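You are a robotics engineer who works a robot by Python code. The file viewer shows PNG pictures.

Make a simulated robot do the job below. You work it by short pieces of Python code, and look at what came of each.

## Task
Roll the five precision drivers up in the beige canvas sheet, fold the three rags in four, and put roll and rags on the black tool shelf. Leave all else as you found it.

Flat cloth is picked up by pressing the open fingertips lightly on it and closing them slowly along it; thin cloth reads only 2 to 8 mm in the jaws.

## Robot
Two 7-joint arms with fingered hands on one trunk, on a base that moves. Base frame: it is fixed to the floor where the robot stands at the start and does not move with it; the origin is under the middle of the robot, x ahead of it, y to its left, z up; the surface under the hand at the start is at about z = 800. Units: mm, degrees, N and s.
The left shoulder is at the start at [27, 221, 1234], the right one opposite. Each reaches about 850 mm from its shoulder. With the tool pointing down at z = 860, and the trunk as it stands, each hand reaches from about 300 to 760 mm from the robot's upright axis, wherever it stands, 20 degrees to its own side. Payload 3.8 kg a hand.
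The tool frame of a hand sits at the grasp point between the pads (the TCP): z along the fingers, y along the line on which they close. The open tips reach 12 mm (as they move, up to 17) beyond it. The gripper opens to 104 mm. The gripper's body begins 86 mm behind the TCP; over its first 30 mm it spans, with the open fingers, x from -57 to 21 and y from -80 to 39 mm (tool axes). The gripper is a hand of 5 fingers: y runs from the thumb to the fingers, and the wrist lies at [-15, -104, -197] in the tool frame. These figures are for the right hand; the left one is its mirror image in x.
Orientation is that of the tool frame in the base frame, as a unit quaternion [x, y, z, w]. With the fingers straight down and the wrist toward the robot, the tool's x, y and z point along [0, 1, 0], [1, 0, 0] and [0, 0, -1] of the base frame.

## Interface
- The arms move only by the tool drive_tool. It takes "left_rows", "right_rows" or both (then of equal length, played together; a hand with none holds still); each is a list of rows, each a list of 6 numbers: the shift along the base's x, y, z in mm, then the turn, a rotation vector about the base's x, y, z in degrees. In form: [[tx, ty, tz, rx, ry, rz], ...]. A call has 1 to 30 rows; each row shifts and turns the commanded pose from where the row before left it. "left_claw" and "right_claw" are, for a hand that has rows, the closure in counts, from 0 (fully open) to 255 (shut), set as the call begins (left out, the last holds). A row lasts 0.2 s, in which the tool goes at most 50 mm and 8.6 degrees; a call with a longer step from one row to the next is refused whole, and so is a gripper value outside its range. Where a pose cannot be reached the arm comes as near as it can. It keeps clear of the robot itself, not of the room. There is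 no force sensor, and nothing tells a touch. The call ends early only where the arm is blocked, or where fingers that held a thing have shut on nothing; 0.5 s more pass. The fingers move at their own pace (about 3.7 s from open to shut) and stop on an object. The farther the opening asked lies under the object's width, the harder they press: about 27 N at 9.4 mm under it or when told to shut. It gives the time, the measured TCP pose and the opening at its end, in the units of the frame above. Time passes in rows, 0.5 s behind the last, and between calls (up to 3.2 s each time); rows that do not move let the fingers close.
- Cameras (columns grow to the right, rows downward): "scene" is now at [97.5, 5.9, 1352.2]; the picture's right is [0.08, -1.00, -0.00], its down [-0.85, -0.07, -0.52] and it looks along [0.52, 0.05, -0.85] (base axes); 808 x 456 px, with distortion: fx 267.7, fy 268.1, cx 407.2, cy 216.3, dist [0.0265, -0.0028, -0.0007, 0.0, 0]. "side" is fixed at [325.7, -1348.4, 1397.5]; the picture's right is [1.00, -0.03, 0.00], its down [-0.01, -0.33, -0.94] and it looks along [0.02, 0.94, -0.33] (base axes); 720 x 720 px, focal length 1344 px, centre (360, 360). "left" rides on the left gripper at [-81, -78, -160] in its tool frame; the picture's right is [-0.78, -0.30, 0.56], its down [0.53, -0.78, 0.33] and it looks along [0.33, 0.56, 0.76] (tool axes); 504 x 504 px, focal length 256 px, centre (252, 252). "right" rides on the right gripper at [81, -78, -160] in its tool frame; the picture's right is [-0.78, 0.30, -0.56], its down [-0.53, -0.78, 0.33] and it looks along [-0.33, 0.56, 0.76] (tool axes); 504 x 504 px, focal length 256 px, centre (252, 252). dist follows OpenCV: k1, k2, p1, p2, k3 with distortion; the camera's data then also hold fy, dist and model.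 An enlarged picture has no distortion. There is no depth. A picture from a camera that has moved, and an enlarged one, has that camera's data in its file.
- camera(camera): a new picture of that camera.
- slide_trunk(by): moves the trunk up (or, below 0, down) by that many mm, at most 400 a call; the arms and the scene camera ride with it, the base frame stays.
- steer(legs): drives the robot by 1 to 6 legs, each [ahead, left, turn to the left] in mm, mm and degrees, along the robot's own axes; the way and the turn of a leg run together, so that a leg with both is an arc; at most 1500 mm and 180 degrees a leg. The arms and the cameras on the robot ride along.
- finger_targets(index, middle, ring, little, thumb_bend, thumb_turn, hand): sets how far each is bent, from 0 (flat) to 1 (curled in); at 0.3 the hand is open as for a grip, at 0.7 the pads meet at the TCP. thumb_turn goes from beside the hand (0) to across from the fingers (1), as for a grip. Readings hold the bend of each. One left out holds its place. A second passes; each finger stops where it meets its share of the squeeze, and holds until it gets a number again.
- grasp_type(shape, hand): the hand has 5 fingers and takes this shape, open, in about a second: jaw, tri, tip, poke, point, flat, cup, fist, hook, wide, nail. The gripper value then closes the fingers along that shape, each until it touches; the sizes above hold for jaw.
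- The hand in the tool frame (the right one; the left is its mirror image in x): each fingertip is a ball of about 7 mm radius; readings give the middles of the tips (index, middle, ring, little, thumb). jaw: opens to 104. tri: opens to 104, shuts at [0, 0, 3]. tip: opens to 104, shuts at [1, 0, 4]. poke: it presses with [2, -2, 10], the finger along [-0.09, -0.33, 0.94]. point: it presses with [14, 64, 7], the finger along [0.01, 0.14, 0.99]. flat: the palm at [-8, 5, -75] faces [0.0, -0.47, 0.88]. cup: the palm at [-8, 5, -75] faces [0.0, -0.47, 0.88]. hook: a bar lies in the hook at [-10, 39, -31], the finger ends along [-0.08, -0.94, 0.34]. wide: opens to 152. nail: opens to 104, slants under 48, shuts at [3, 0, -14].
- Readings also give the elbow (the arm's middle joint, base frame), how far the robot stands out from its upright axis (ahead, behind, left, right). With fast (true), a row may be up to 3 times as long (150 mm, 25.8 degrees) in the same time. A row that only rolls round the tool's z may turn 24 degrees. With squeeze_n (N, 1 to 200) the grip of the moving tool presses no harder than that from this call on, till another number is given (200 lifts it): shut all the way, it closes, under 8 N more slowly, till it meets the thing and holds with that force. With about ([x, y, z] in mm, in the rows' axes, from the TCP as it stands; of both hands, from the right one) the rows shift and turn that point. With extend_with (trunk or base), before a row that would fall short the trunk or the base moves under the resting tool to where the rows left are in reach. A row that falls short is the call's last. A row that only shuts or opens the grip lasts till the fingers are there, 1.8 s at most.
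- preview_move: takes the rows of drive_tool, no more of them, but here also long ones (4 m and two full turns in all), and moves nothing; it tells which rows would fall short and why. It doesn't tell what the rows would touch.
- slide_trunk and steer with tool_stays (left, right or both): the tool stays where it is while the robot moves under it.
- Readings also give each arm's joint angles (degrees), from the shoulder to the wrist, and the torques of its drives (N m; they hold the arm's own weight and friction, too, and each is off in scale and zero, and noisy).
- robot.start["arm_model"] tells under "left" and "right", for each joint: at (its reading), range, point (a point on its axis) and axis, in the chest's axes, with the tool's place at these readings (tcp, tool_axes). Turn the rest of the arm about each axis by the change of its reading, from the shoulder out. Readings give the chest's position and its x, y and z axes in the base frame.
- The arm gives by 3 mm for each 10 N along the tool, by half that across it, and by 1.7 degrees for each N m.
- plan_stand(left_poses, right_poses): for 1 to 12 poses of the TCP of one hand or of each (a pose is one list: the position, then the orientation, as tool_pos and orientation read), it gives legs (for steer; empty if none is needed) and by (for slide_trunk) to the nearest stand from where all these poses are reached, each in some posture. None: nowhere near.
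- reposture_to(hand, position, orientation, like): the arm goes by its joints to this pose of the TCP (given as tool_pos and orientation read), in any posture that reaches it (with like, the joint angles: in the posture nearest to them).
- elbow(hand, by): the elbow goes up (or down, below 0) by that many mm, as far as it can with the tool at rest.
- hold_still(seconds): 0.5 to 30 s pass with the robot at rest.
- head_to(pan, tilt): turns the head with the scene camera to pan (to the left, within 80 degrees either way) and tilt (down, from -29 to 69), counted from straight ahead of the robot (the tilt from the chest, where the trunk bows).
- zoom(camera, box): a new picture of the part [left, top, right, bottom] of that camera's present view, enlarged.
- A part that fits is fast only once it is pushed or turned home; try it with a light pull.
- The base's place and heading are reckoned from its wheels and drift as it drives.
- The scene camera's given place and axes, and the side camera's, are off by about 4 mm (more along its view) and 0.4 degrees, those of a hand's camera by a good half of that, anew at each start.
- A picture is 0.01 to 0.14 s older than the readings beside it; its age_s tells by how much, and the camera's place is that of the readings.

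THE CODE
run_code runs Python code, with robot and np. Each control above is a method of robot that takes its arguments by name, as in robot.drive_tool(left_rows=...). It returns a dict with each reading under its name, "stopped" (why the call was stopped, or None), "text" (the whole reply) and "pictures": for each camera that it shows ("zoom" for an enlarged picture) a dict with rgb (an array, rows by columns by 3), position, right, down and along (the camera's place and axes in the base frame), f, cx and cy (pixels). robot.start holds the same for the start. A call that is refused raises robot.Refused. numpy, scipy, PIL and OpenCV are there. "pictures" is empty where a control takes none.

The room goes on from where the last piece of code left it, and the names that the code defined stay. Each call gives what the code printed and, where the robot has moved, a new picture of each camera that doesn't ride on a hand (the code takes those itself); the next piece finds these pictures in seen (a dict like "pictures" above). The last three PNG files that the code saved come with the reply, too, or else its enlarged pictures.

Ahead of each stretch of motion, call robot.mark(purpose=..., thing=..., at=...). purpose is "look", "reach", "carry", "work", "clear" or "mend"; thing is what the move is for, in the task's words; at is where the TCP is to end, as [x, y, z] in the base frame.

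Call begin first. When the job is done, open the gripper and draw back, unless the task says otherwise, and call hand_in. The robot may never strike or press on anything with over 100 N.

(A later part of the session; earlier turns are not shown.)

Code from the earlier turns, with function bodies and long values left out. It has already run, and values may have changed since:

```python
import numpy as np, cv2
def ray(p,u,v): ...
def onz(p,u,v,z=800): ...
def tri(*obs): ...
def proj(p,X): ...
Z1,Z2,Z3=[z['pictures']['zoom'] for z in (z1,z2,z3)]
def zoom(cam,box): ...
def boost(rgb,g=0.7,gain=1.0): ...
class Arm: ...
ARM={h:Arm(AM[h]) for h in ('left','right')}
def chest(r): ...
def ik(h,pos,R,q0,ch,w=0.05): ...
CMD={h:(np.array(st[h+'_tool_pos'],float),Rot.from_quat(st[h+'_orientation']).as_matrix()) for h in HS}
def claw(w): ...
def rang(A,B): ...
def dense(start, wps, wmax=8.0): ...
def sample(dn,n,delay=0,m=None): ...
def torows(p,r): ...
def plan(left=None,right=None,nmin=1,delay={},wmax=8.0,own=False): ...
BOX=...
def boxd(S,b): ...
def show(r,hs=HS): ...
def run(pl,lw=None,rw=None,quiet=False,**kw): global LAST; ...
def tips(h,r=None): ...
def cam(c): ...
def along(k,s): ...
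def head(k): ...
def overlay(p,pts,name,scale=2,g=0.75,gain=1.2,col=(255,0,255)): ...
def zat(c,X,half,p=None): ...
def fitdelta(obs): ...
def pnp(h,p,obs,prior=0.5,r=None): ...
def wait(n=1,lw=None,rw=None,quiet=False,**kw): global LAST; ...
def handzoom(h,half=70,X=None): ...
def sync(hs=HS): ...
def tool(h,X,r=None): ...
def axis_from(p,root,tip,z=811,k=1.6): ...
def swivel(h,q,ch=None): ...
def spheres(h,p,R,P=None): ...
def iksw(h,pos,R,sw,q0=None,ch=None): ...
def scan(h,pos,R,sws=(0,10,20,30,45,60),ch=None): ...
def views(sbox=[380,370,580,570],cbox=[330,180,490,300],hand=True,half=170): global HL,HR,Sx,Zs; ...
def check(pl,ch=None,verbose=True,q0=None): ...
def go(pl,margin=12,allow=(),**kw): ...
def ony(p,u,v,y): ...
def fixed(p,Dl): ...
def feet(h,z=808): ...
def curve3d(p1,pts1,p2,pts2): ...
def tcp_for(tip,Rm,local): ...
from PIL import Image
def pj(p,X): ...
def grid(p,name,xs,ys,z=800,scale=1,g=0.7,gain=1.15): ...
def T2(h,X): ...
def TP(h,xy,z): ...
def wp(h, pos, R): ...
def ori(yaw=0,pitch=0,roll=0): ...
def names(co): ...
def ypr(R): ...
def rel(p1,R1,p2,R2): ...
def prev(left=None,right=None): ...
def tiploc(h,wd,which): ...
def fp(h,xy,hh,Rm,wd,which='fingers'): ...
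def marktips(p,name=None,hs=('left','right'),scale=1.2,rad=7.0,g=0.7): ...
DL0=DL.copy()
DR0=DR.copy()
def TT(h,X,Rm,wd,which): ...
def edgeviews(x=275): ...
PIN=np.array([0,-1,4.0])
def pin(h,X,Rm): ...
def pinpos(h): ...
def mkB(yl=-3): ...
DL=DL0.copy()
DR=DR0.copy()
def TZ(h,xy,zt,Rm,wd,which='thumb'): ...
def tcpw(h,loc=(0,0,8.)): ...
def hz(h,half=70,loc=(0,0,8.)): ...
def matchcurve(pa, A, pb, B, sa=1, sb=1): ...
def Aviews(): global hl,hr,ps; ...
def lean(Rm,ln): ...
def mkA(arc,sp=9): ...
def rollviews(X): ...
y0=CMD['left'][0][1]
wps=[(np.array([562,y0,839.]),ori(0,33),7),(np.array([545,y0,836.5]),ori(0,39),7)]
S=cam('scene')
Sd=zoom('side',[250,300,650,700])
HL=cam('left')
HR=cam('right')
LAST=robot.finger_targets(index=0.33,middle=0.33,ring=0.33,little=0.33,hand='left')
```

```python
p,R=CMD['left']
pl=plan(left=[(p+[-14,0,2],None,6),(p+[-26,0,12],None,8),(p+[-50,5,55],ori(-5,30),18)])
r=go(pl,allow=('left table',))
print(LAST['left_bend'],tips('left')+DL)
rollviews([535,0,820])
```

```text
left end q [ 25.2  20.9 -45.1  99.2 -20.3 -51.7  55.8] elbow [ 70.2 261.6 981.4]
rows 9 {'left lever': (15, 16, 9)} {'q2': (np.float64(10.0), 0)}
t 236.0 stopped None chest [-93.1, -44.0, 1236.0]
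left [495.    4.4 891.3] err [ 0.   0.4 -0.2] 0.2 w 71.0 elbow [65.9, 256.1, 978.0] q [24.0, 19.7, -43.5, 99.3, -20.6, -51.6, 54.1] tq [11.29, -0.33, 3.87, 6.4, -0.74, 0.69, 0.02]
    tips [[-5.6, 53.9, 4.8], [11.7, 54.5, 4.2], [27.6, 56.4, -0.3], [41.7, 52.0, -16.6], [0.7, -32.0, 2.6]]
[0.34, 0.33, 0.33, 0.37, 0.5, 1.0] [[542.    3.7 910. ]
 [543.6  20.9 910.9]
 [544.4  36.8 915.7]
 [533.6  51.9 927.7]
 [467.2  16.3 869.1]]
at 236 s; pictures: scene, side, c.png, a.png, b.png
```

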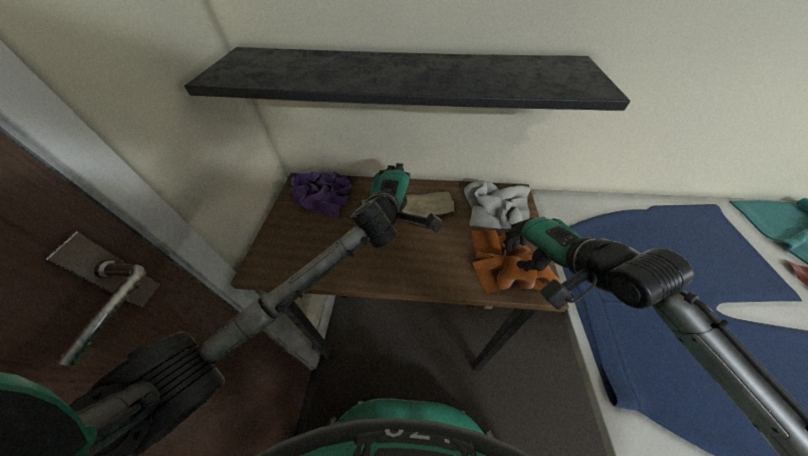

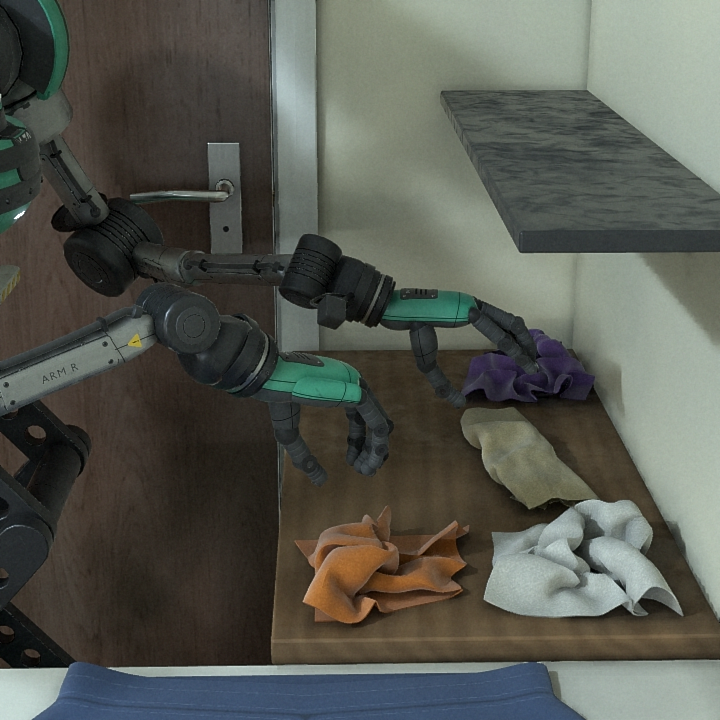

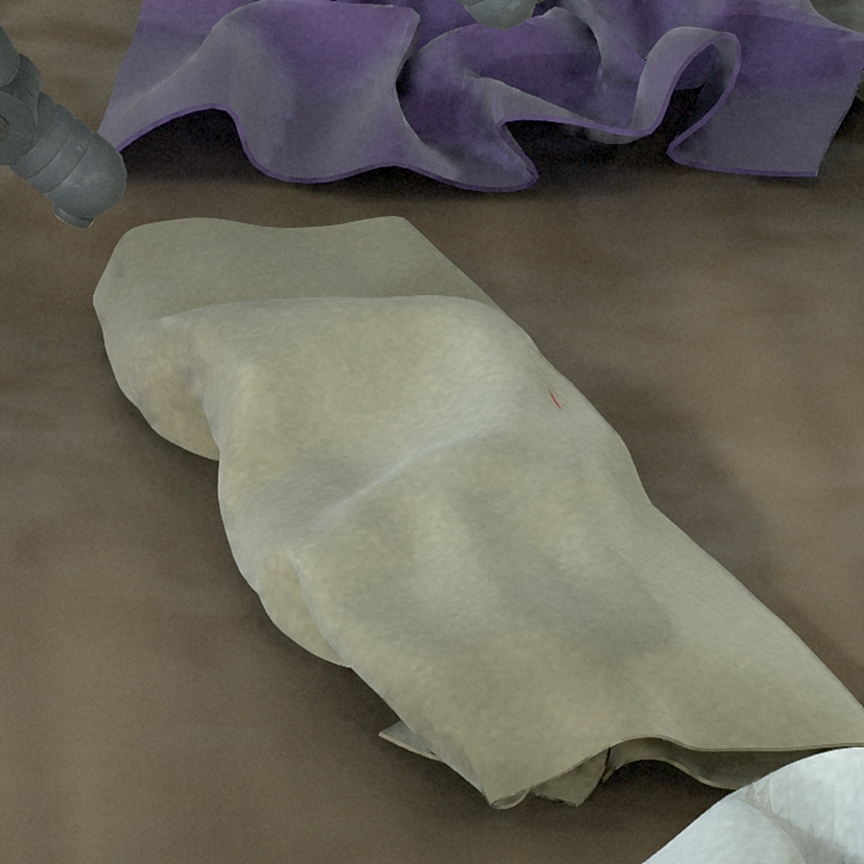

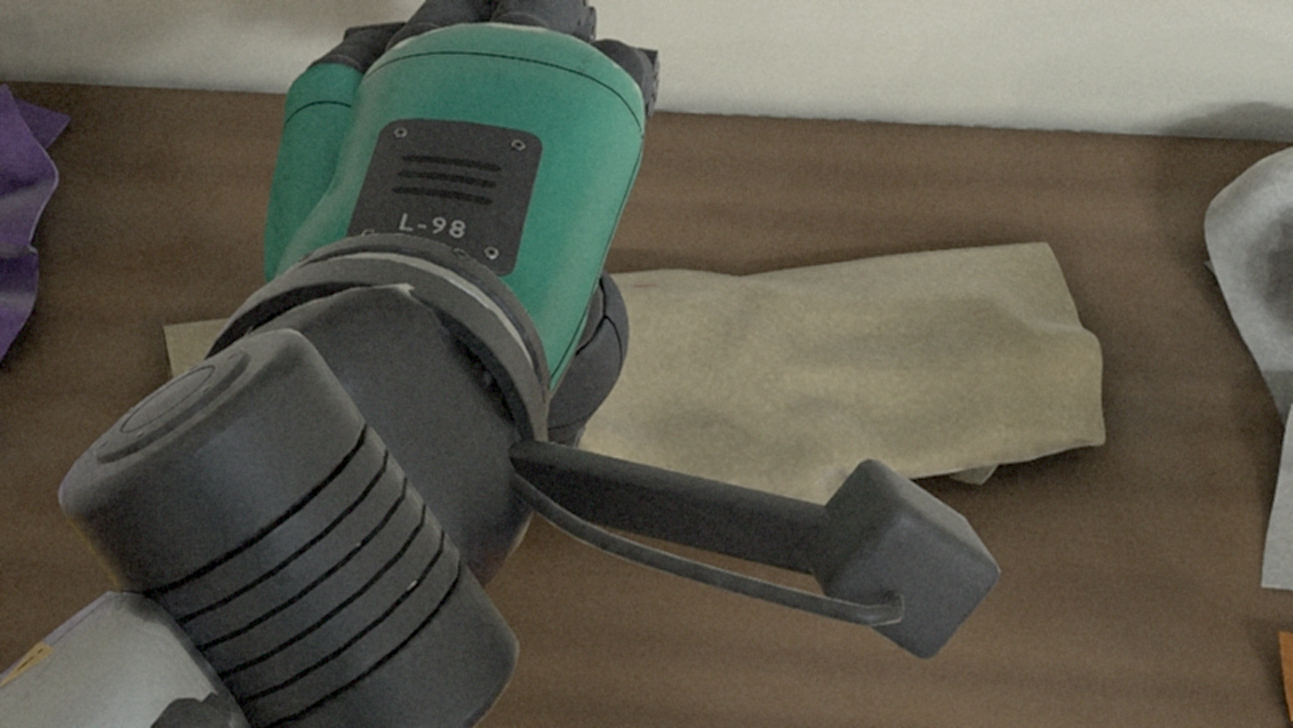

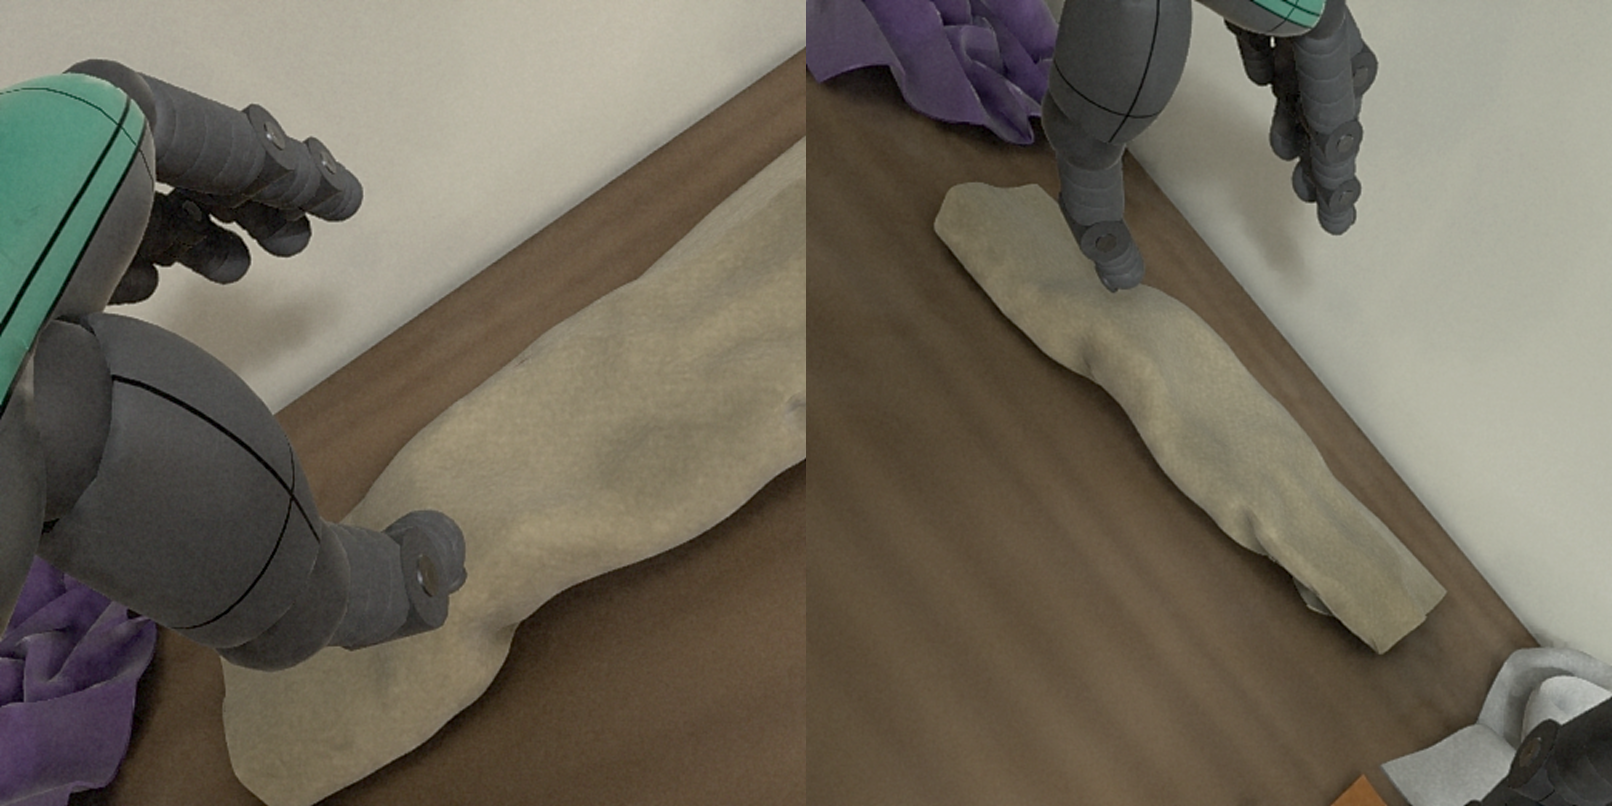

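```python
Zo=zat('scene',[385,-250,810],48); marktips(Zo,'a.png',hs=(),scale=1.6)
So=zat('side',[385,-250,810],100); marktips(So,'c.png',hs=())
Ro=fixed(zoom('right',[90,200,330,480]),DR); marktips(Ro,'b.png',hs=(),scale=1.6)
print(Zo['rgb'].shape,So['rgb'].shape,Ro['rgb'].shape)
```

```text
(455, 808, 3) (720, 720, 3) (504, 504, 3)
at 236 s; pictures: a.png, c.png, b.png
```

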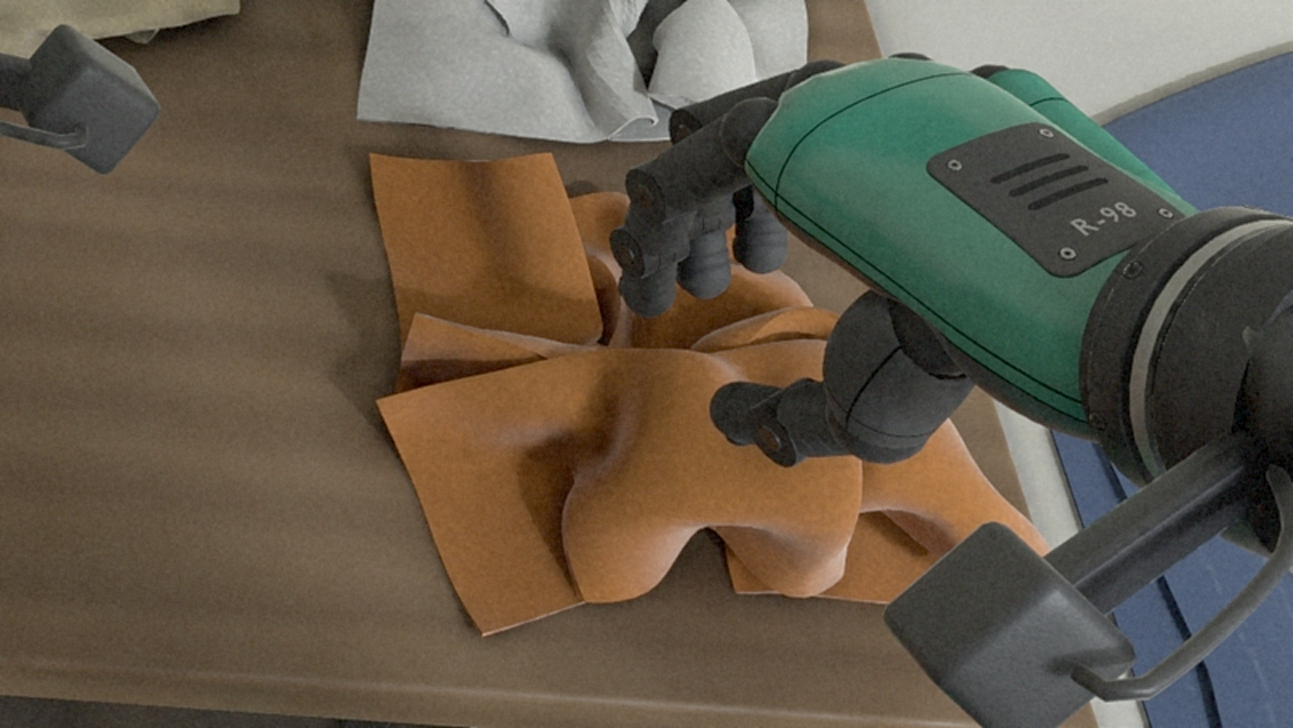

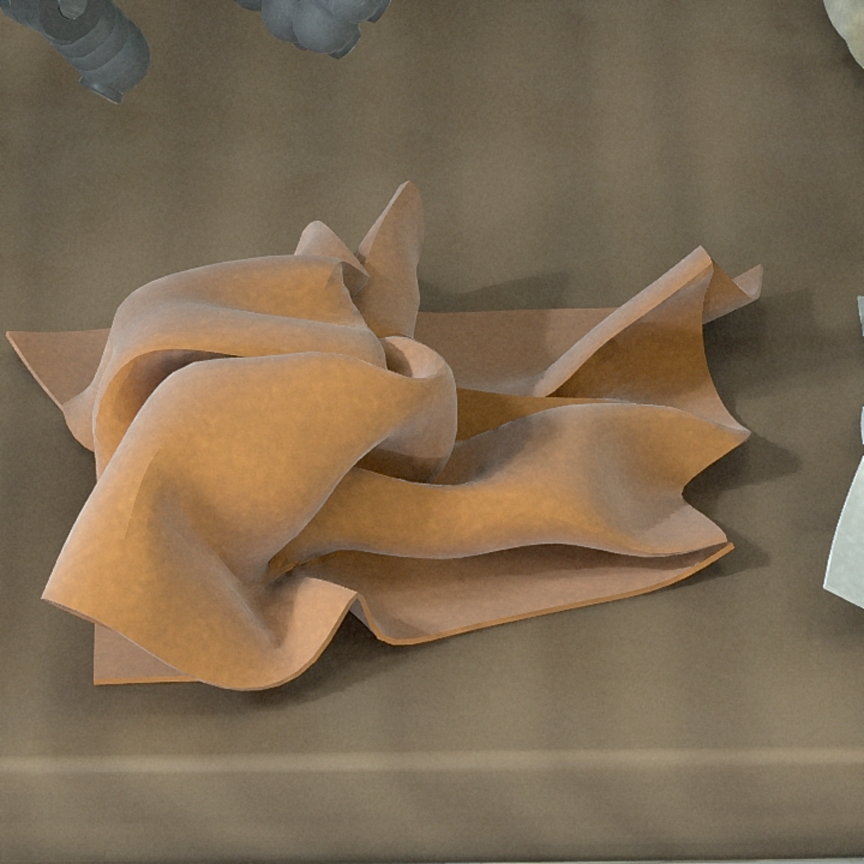

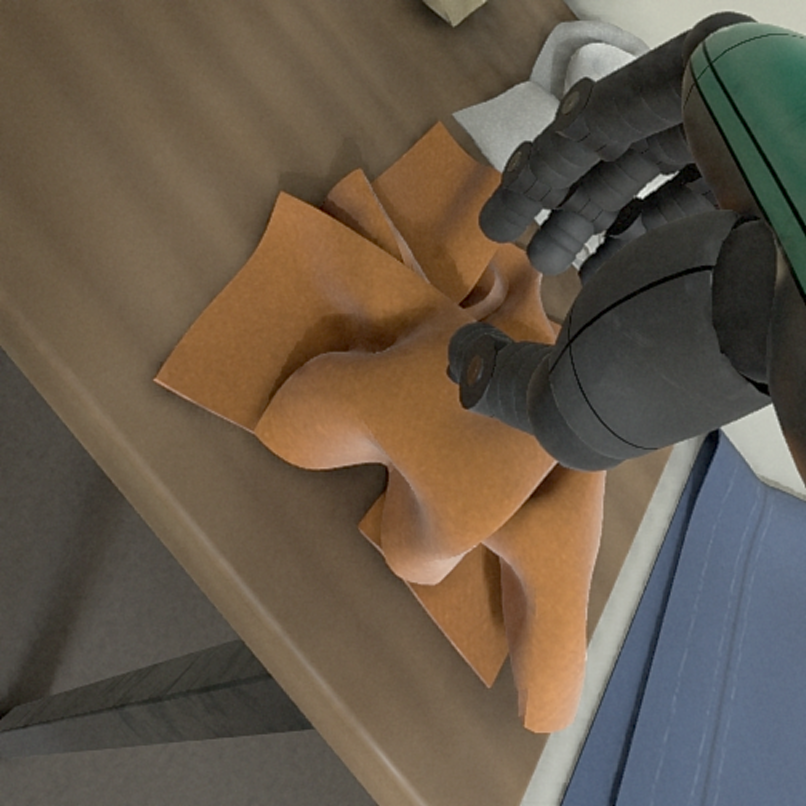

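```python
def T3(sc=None,sd=None,rh=None,P=None):
    P=P or (Zo,So,Ro);a=[]
    if sc: a.append((P[0],sc[0]/1.6,sc[1]/1.6))
    if sd: a.append((P[1],sd[0]/1.2,sd[1]/1.2))
    if rh: a.append((P[2],rh[0]/1.6,rh[1]/1.6))
    return tri(*a)
print('A',T3((483,635),(7,333),(155,380)))
print('B',T3((370,153),(762,266),(440,121)))
print('C',T3(None,(95,684),(489,687)))
print('ridge1',T3((377,400),(316,222),(281,192)))
print('ridge2',T3((416,314),(408,181),(361,168)))
print('far ridge',T3((553,153),(703,247),None))
print('near valley',T3((737,593),None,(360,527)))
print('right loop',T3(None,(43,598),(527,730)))
print('D',onz(So,732/1.2,545/1.2,808))
print('near1',T3((583,602),(62,405),(256,433)))
grid(Zo,'a.png',range(280,481,20),range(-340,-159,20),z=800,scale=1.9)
```

```text
A (array([ 294. , -189. ,  803.6]), [1.0, 0.5, 1.5])
B (array([ 464.3, -169.5,  808.8]), [1.1, 1.1, 1.7])
C (array([ 314.5, -331.6,  798.7]), [0.8, 0.8])
ridge1 (array([ 362.8, -161.9,  816.4]), [1.2, 0.3, 0.9])
ridge2 (array([ 383.9, -172.9,  832.5]), [0.9, 0.9, 1.6])
far ridge (array([ 444.8, -220.6,  838.3]), [0.0, 0.0])
near valley (array([ 312.9, -264.8,  803.6]), [1.1, 1.1])
right loop (array([ 304.1, -336.8,  821. ]), [0.4, 0.4])
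D [ 444.3 -296.4  808. ]
near1 (array([ 307. , -220.3,  802.3]), [1.0, 1.0, 1.8])
at 236 s; pictures: a.png
```

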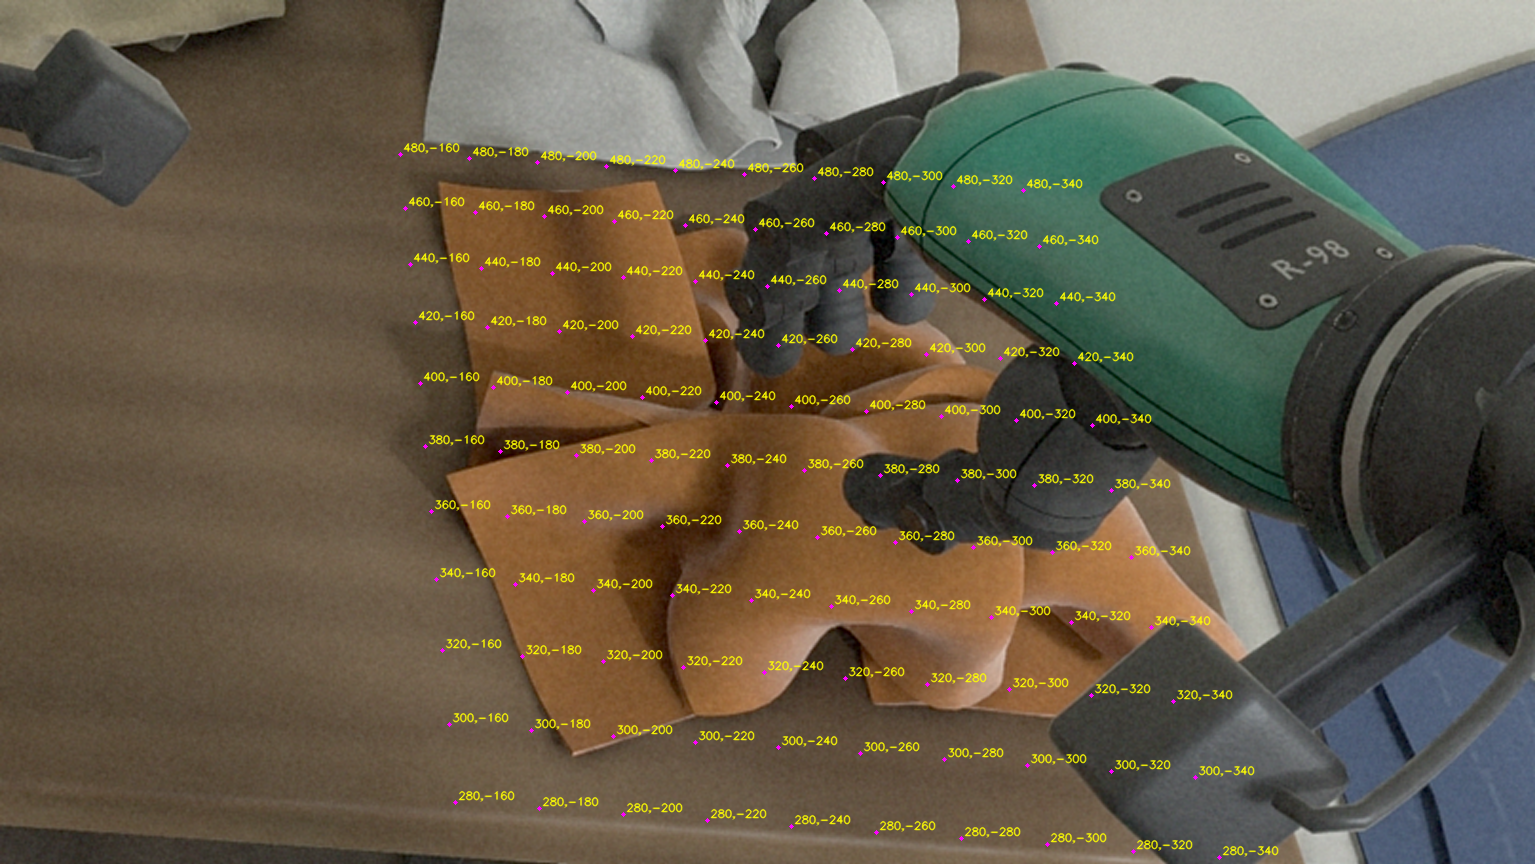

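```python
Zp=zat('scene',[570,265,810],36); grid(Zp,'a.png',range(480,661,30),range(150,391,30),z=800,scale=1.9,g=0.5,gain=1.3)
Zw=zat('scene',[560,-245,810],36); grid(Zw,'b.png',range(460,661,30),range(-350,-139,30),z=800,scale=1.9,g=1.0,gain=1.1)
Sp=zat('side',[570,265,815],80); Sw=zat('side',[560,-245,815],115)
Image.fromarray(np.hstack([marktips(Sp,hs=(),g=0.55),marktips(Sw,hs=(),g=1.0)])).save('c.png')
```

```text
at 236 s; pictures: a.png, b.png, c.png
```

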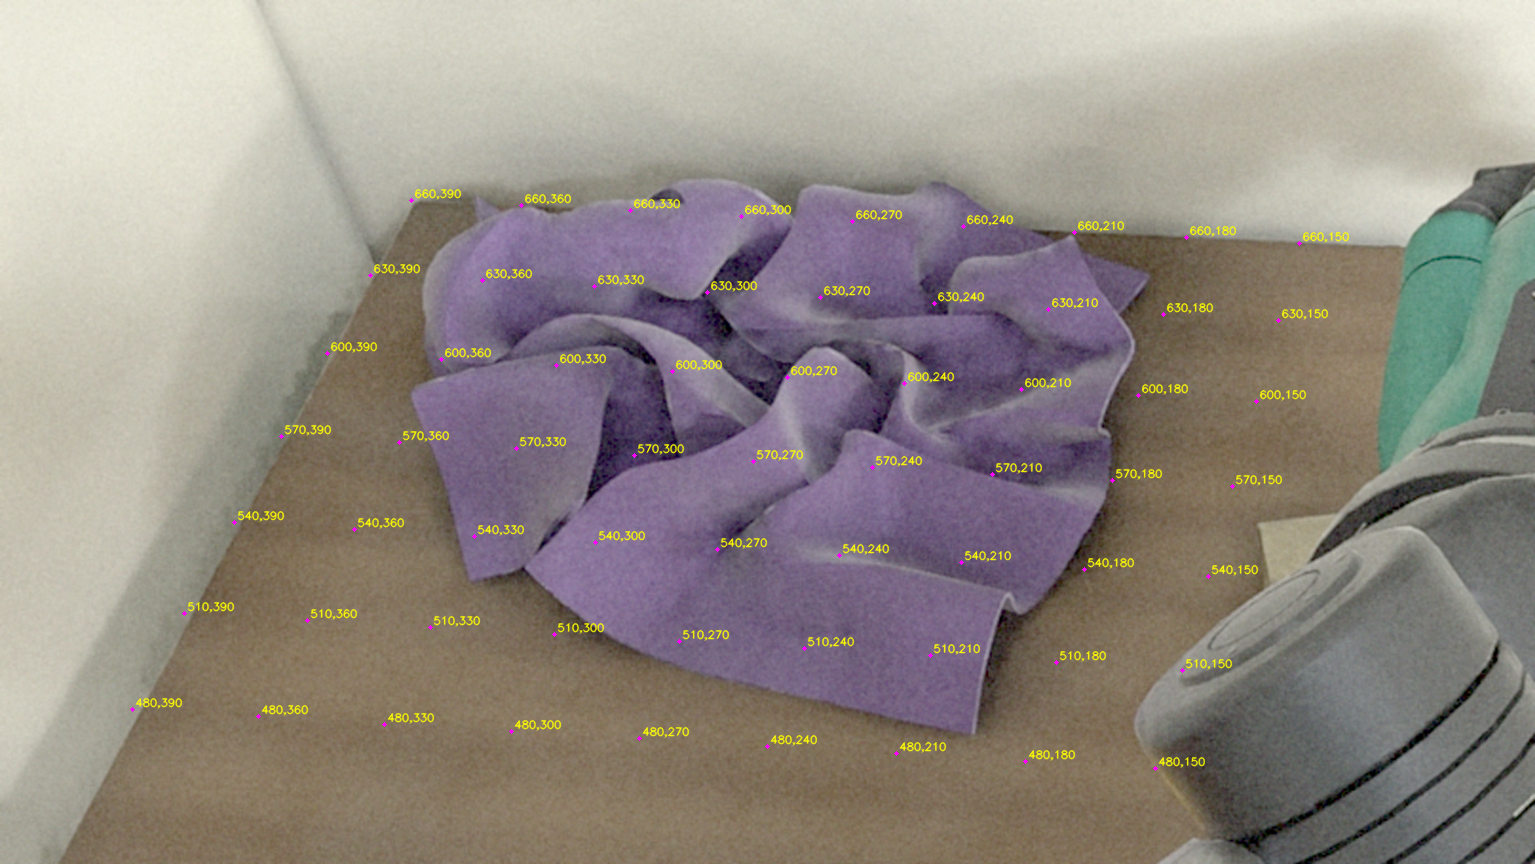

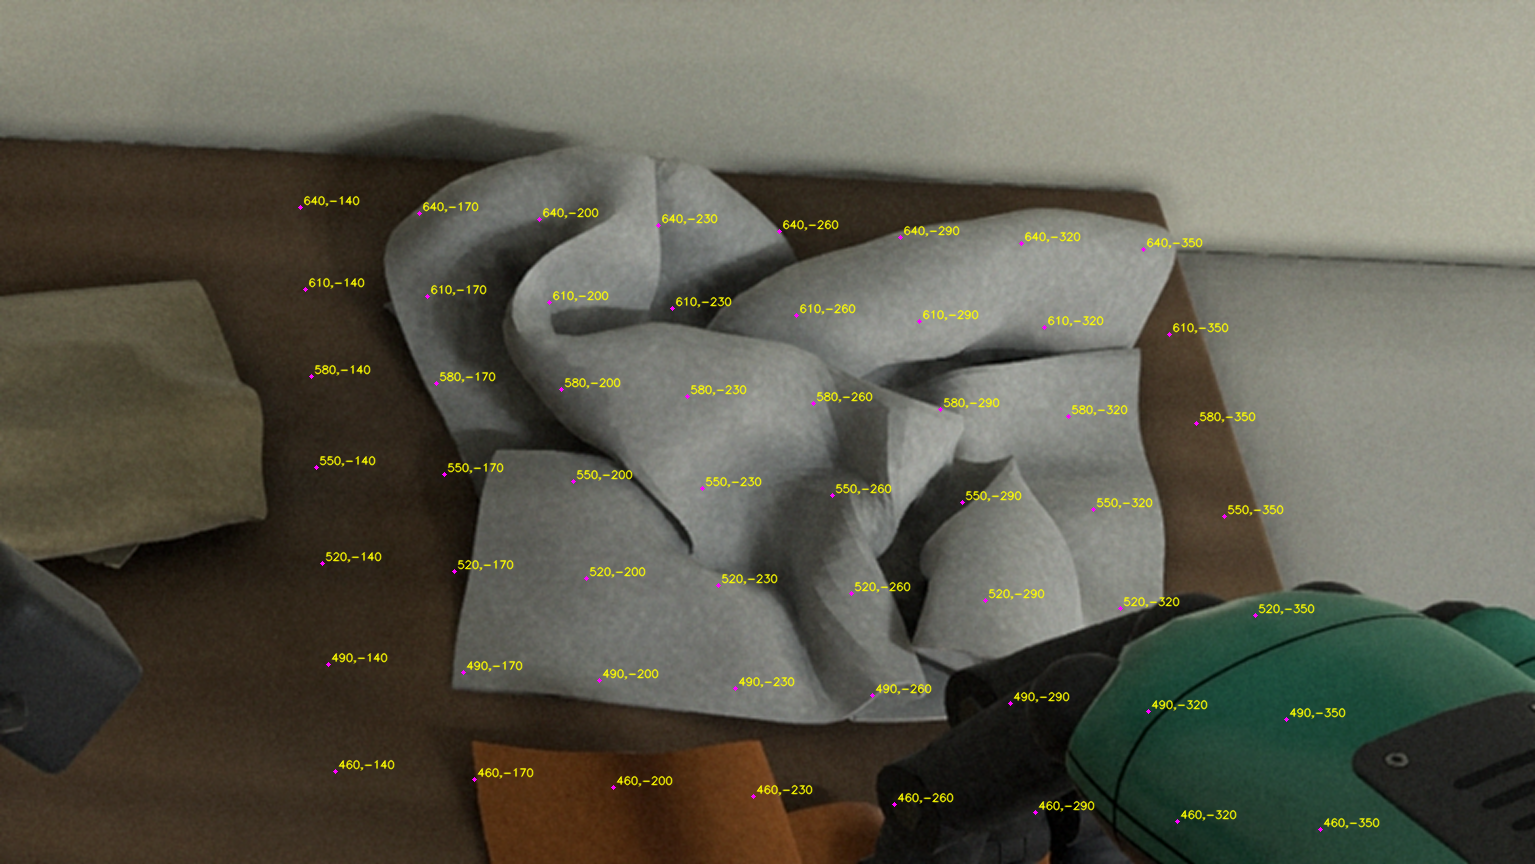

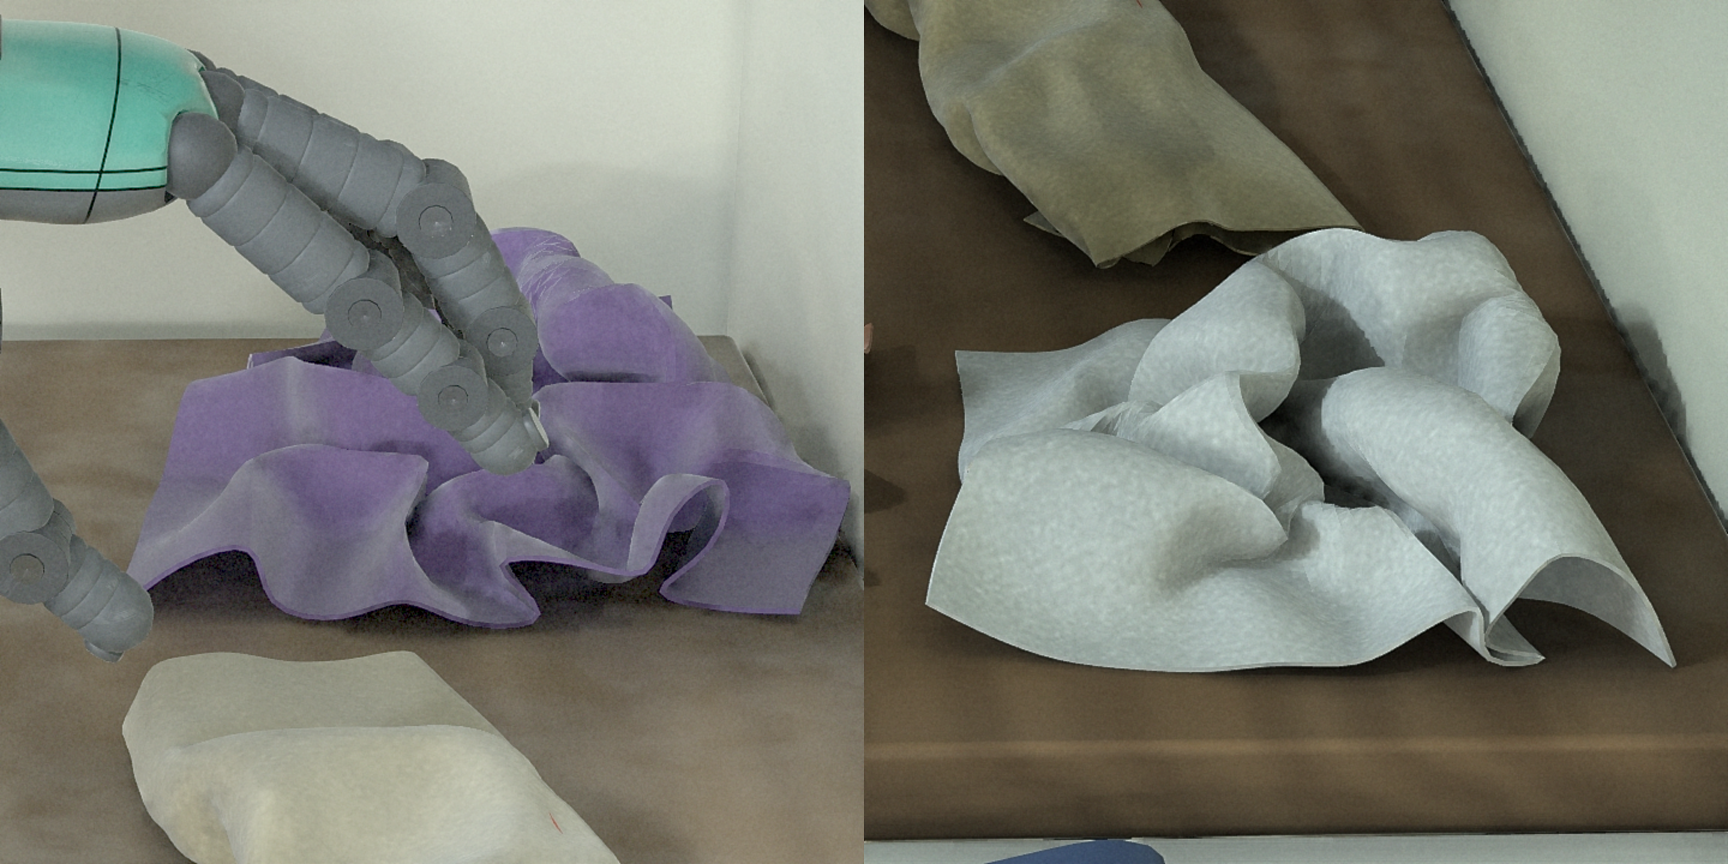

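```python
DL=DL0.copy();DR=DR0.copy()
print(DL,DR)
A=np.array([294,-189,803.6]);dg=np.array([np.cos(np.radians(-24)),np.sin(np.radians(-24)),0])
RA=ori(-24,30)
Fxy=(A+30*dg)[:2]
pA=TZ('left',Fxy,815.8,RA,56,'fingers');print(Fxy,pA)
scan('left',pA,RA)
RC=ori(35,28)
pl=plan(left=[(np.array([400,-70,915.]),ori(-15,30),35),(pA+[0,6,75],RA,35),(pA+[0,0,40],RA,15)],
        right=[(np.array([305,-345,915.]),RC,25)],own=True)
res=check(pl)
print(robot.preview_move(**{h+'_rows':torows(*pl[h]) for h in pl})['text'])
```

```text
[-1.5  9.  -4. ] [-2.5  3.  -5.5]
[ 321.4 -201.2] [ 292.  -199.2  801.3]
  sw 0 [  1.2   3.6 -57.9  95.8 -51.4 -41.2  58. ] 0.0 [-48.8 170.2 940.4]
  sw 10 [  8.    7.3 -64.8  95.8 -48.9 -46.6  64.5] 0.0 [-16.8 187.6 942.8]
  sw 20 [ 15.4  10.2 -72.2  95.8 -45.9 -51.8  70.8] 0.0 [ 16.4 200.8 949.7]
  sw 30 [ 23.1  12.1 -79.9  95.8 -42.4 -56.7  77. ] 0.0 [ 50.  209.4 960.9]
  sw 45 [ 35.   12.9 -91.9  95.8 -36.4 -63.4  86.4] 0.0 [ 98.8 213.1 985.2]
  sw 60 [  46.8   11.3 -103.9   95.8  -29.6  -69.1   96. ] 0.0 [ 142.6  205.7 1016.9]
left end q [ 11.1   8.8 -66.7 102.8 -42.9 -52.9  59.9] elbow [ -2.5 194.6 945.3]
right end q [-36.8  42.8  25.7 122.6  94.9 -37.9 -53.2] elbow [-166.4 -472.8 1059.7]
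rows 12 {'left lever': (18, 16, 2)} {'q2': (np.float64(8.8), 12)}
every row is in reach
left fingertips at the last pose, as now bent (base frame): [[334.0, -224.0, 865.0], [342.0, -209.0, 865.0], [347.0, -194.0, 869.0], [342.0, -175.0, 882.0], [268.0, -187.0, 823.0]]
right fingertips at the last pose, as now bent (base frame): [[317.0, -330.0, 920.0], [326.0, -344.0, 920.0], [334.0, -358.0, 924.0], [340.0, -373.0, 935.0], [293.0, -353.0, 904.0]]
at 236 s; pictures: scene, side
```

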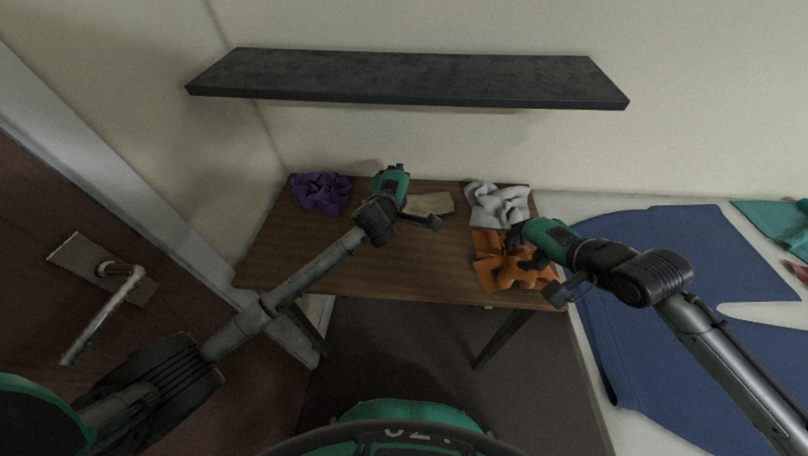

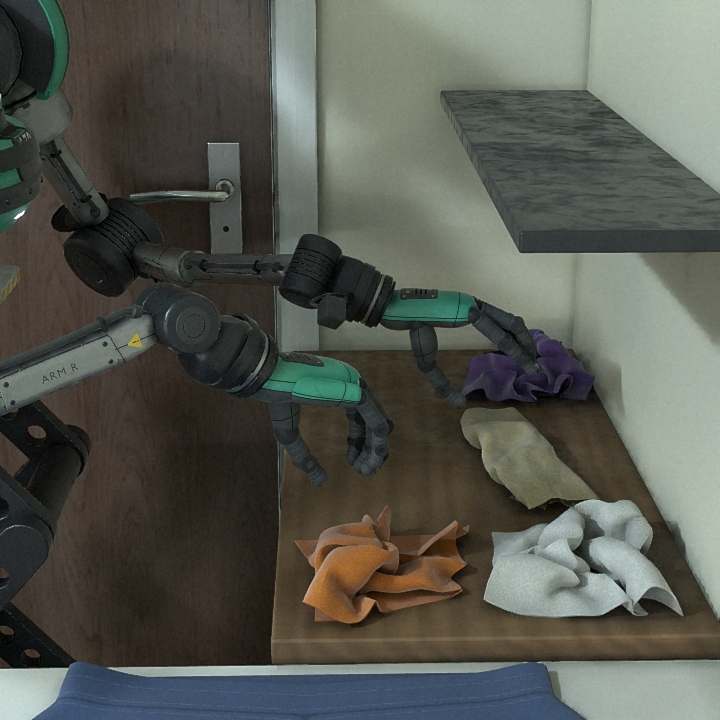

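```python
print(ARM['right'].rng.T)
for y in (-300,-230):
  for yaw in (0,20,40):
    print(y,yaw); scan('right',np.array([280,y,800.]),ori(yaw,28),sws=(10,25,40))
```

```text
[[ -66.  -23. -147.    2. -164. -115. -172.]
 [ 170.  147.  147.  144.  164.  115.  172.]]
-300 0
  sw 10 [-37.2  -2.8  10.1 123.7  31.4 -20.6 -29.7] 0.0 [-221.6 -256.1  993.2]
  sw 25 [-38.9  10.9   4.4 123.7   3.6 -16.6   8.3] 0.0 [-224.8 -322.6 1002.4]
  sw 40 [-39.3  24.7  -1.3 123.7 -26.7 -19.3  48.7] 0.0 [-212.3 -386.6 1018.8]
-300 20
  sw 10 [-27.6  -9.   24.7 118.9  64.5 -49.5 -71. ] 0.0 [-180.3 -231.7  971.2]
  sw 25 [-32.5   3.6  17.9 118.9  68.1 -38.3 -63.9] 0.0 [-201.6 -292.5  981.8]
  sw 40 [-36.1  16.7  12.  118.9  70.  -26.8 -55.8] 0.0 [-208.2 -354.6 1000.9]
-300 40
  sw 10 [-16.6  -4.9  31.8 110.3  70.1 -73.6 -81.3] 0.0 [-130.  -255.7  950.6]
  sw 25 [-22.6   6.5  24.2 110.3  78.3 -62.4 -77.9] 0.0 [-156.3 -310.1  962.5]
  sw 40 [-27.3  18.6  17.5 110.3  86.7 -50.9 -76.1] 0.0 [-169.6 -366.3  983.9]
-230 0
  sw 10 [-36.6  14.3  -9.9 124.3 -35.2 -23.3  44.1] 0.0 [-214.  -332.2  997.3]
  sw 25 [-33.1  27.8 -16.9 124.3 -45.5 -31.6  65. ] 0.0 [-187.3 -393.5 1006.2]
  sw 40 [-27.   40.7 -26.1 124.3 -49.  -40.8  79.4] 0.0 [-147.4 -445.5 1022.1]
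-230 20
  sw 10 [-34.5   0.5   7.3 122.3  54.  -31.7 -56.2] 0.0 [-210.2 -271.   985.6]
  sw 25 [-35.6  14.1   1.3 122.3  46.6 -22.  -38.6] 0.0 [-208.9 -336.9  995.3]
  sw 40 [-35.1  27.9  -4.9 122.3  23.8 -14.6  -5.9] 0.0 [-192.4 -399.2 1012.6]
-230 40
  sw 10 [-24.1  -2.7  17.8 115.8  67.4 -60.  -76. ] 0.0 [-163.6 -260.4  961.7]
  sw 25 [-27.4  10.2  11.  115.8  73.5 -48.7 -71.1] 0.0 [-175.5 -322.3  973. ]
  sw 40 [-29.3  23.4   4.6 115.8  79.5 -37.  -67. ] 0.0 [-173.3 -383.1  993.2]
at 236 s; pictures: none, as the robot has not moved
```

```python
robot.mark(purpose='reach',thing='orange rag',at=[292,-199,835])
pl=plan(left=[(np.array([400,-70,915.]),ori(-15,30),35),(pA+[0,6,70],RA,35),(pA+[0,0,30],RA,15)],
        right=[(np.array([335,-350,915.]),ori(35,18),25)],own=True)
r=go(pl,lw=56)
def look3(X,sh=70,ch=34,h='left',hh=75):
    global Z1,S1,H1
    S1=zat('side',X,sh);Z1=zat('scene',X,ch)
    D_=DL if h=='left' else DR
    H1=fixed(zat(h,np.array(X)-D_,hh),D_)
    marktips(S1,'c.png');marktips(Z1,'a.png',scale=1.6);marktips(H1,'b.png',scale=1.6)
look3([305,-200,810])
print(tips('left')+DL)
```

```text
left end q [ 10.8   8.7 -66.8 101.1 -44.1 -51.6  61.4] elbow [ -3.9 194.3 945. ]
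right end q [-26.   52.4  18.8 119.5  81.5 -43.2 -33.8] elbow [-113.4 -502.4 1071.6]
rows 13 {'left lever': (18, 16, 2)} {'q2': (np.float64(8.7), 13)}
t 239.0 stopped None chest [-93.1, -44.1, 1236.2]
left [ 291.5 -198.4  830.6] err [-0.5  0.8 -0.7] 0.3 w 55.0 elbow [-5.1, 193.9, 945.0] q [10.6, 8.6, -66.8, 101.1, -44.4, -51.9, 61.4] tq [5.45, -4.67, 1.45, 7.77, -0.64, 0.46, -0.06]
    tips [[-4.7, 35.0, 4.5], [11.2, 34.7, 4.0], [26.7, 35.3, 0.3], [42.2, 38.0, -12.5], [-0.5, -36.0, 3.6]]
right [ 335.8 -349.7  915.3] err [0.8 0.3 0.3] 0.4 w 22.5 elbow [-108.9, -517.2, 1094.0] q [-28.8, 57.7, 18.5, 119.5, 83.7, -38.4, -31.9] tq [5.82, 7.7, 8.26, 3.96, 0.47, 0.97, 0.04]
    tips [[6.1, 18.2, 4.4], [-11.4, 18.5, 3.0], [-26.7, 18.3, -0.3], [-43.3, 19.7, -12.3], [0.8, -19.1, 2.6]]
[[ 317.9 -206.9  840.2]
 [ 323.8 -192.1  840.5]
 [ 328.8 -177.4  844.1]
 [ 331.3 -161.6  856.6]
 [ 263.  -177.9  805.5]]
at 239 s; pictures: scene, side, c.png, a.png, b.png
```

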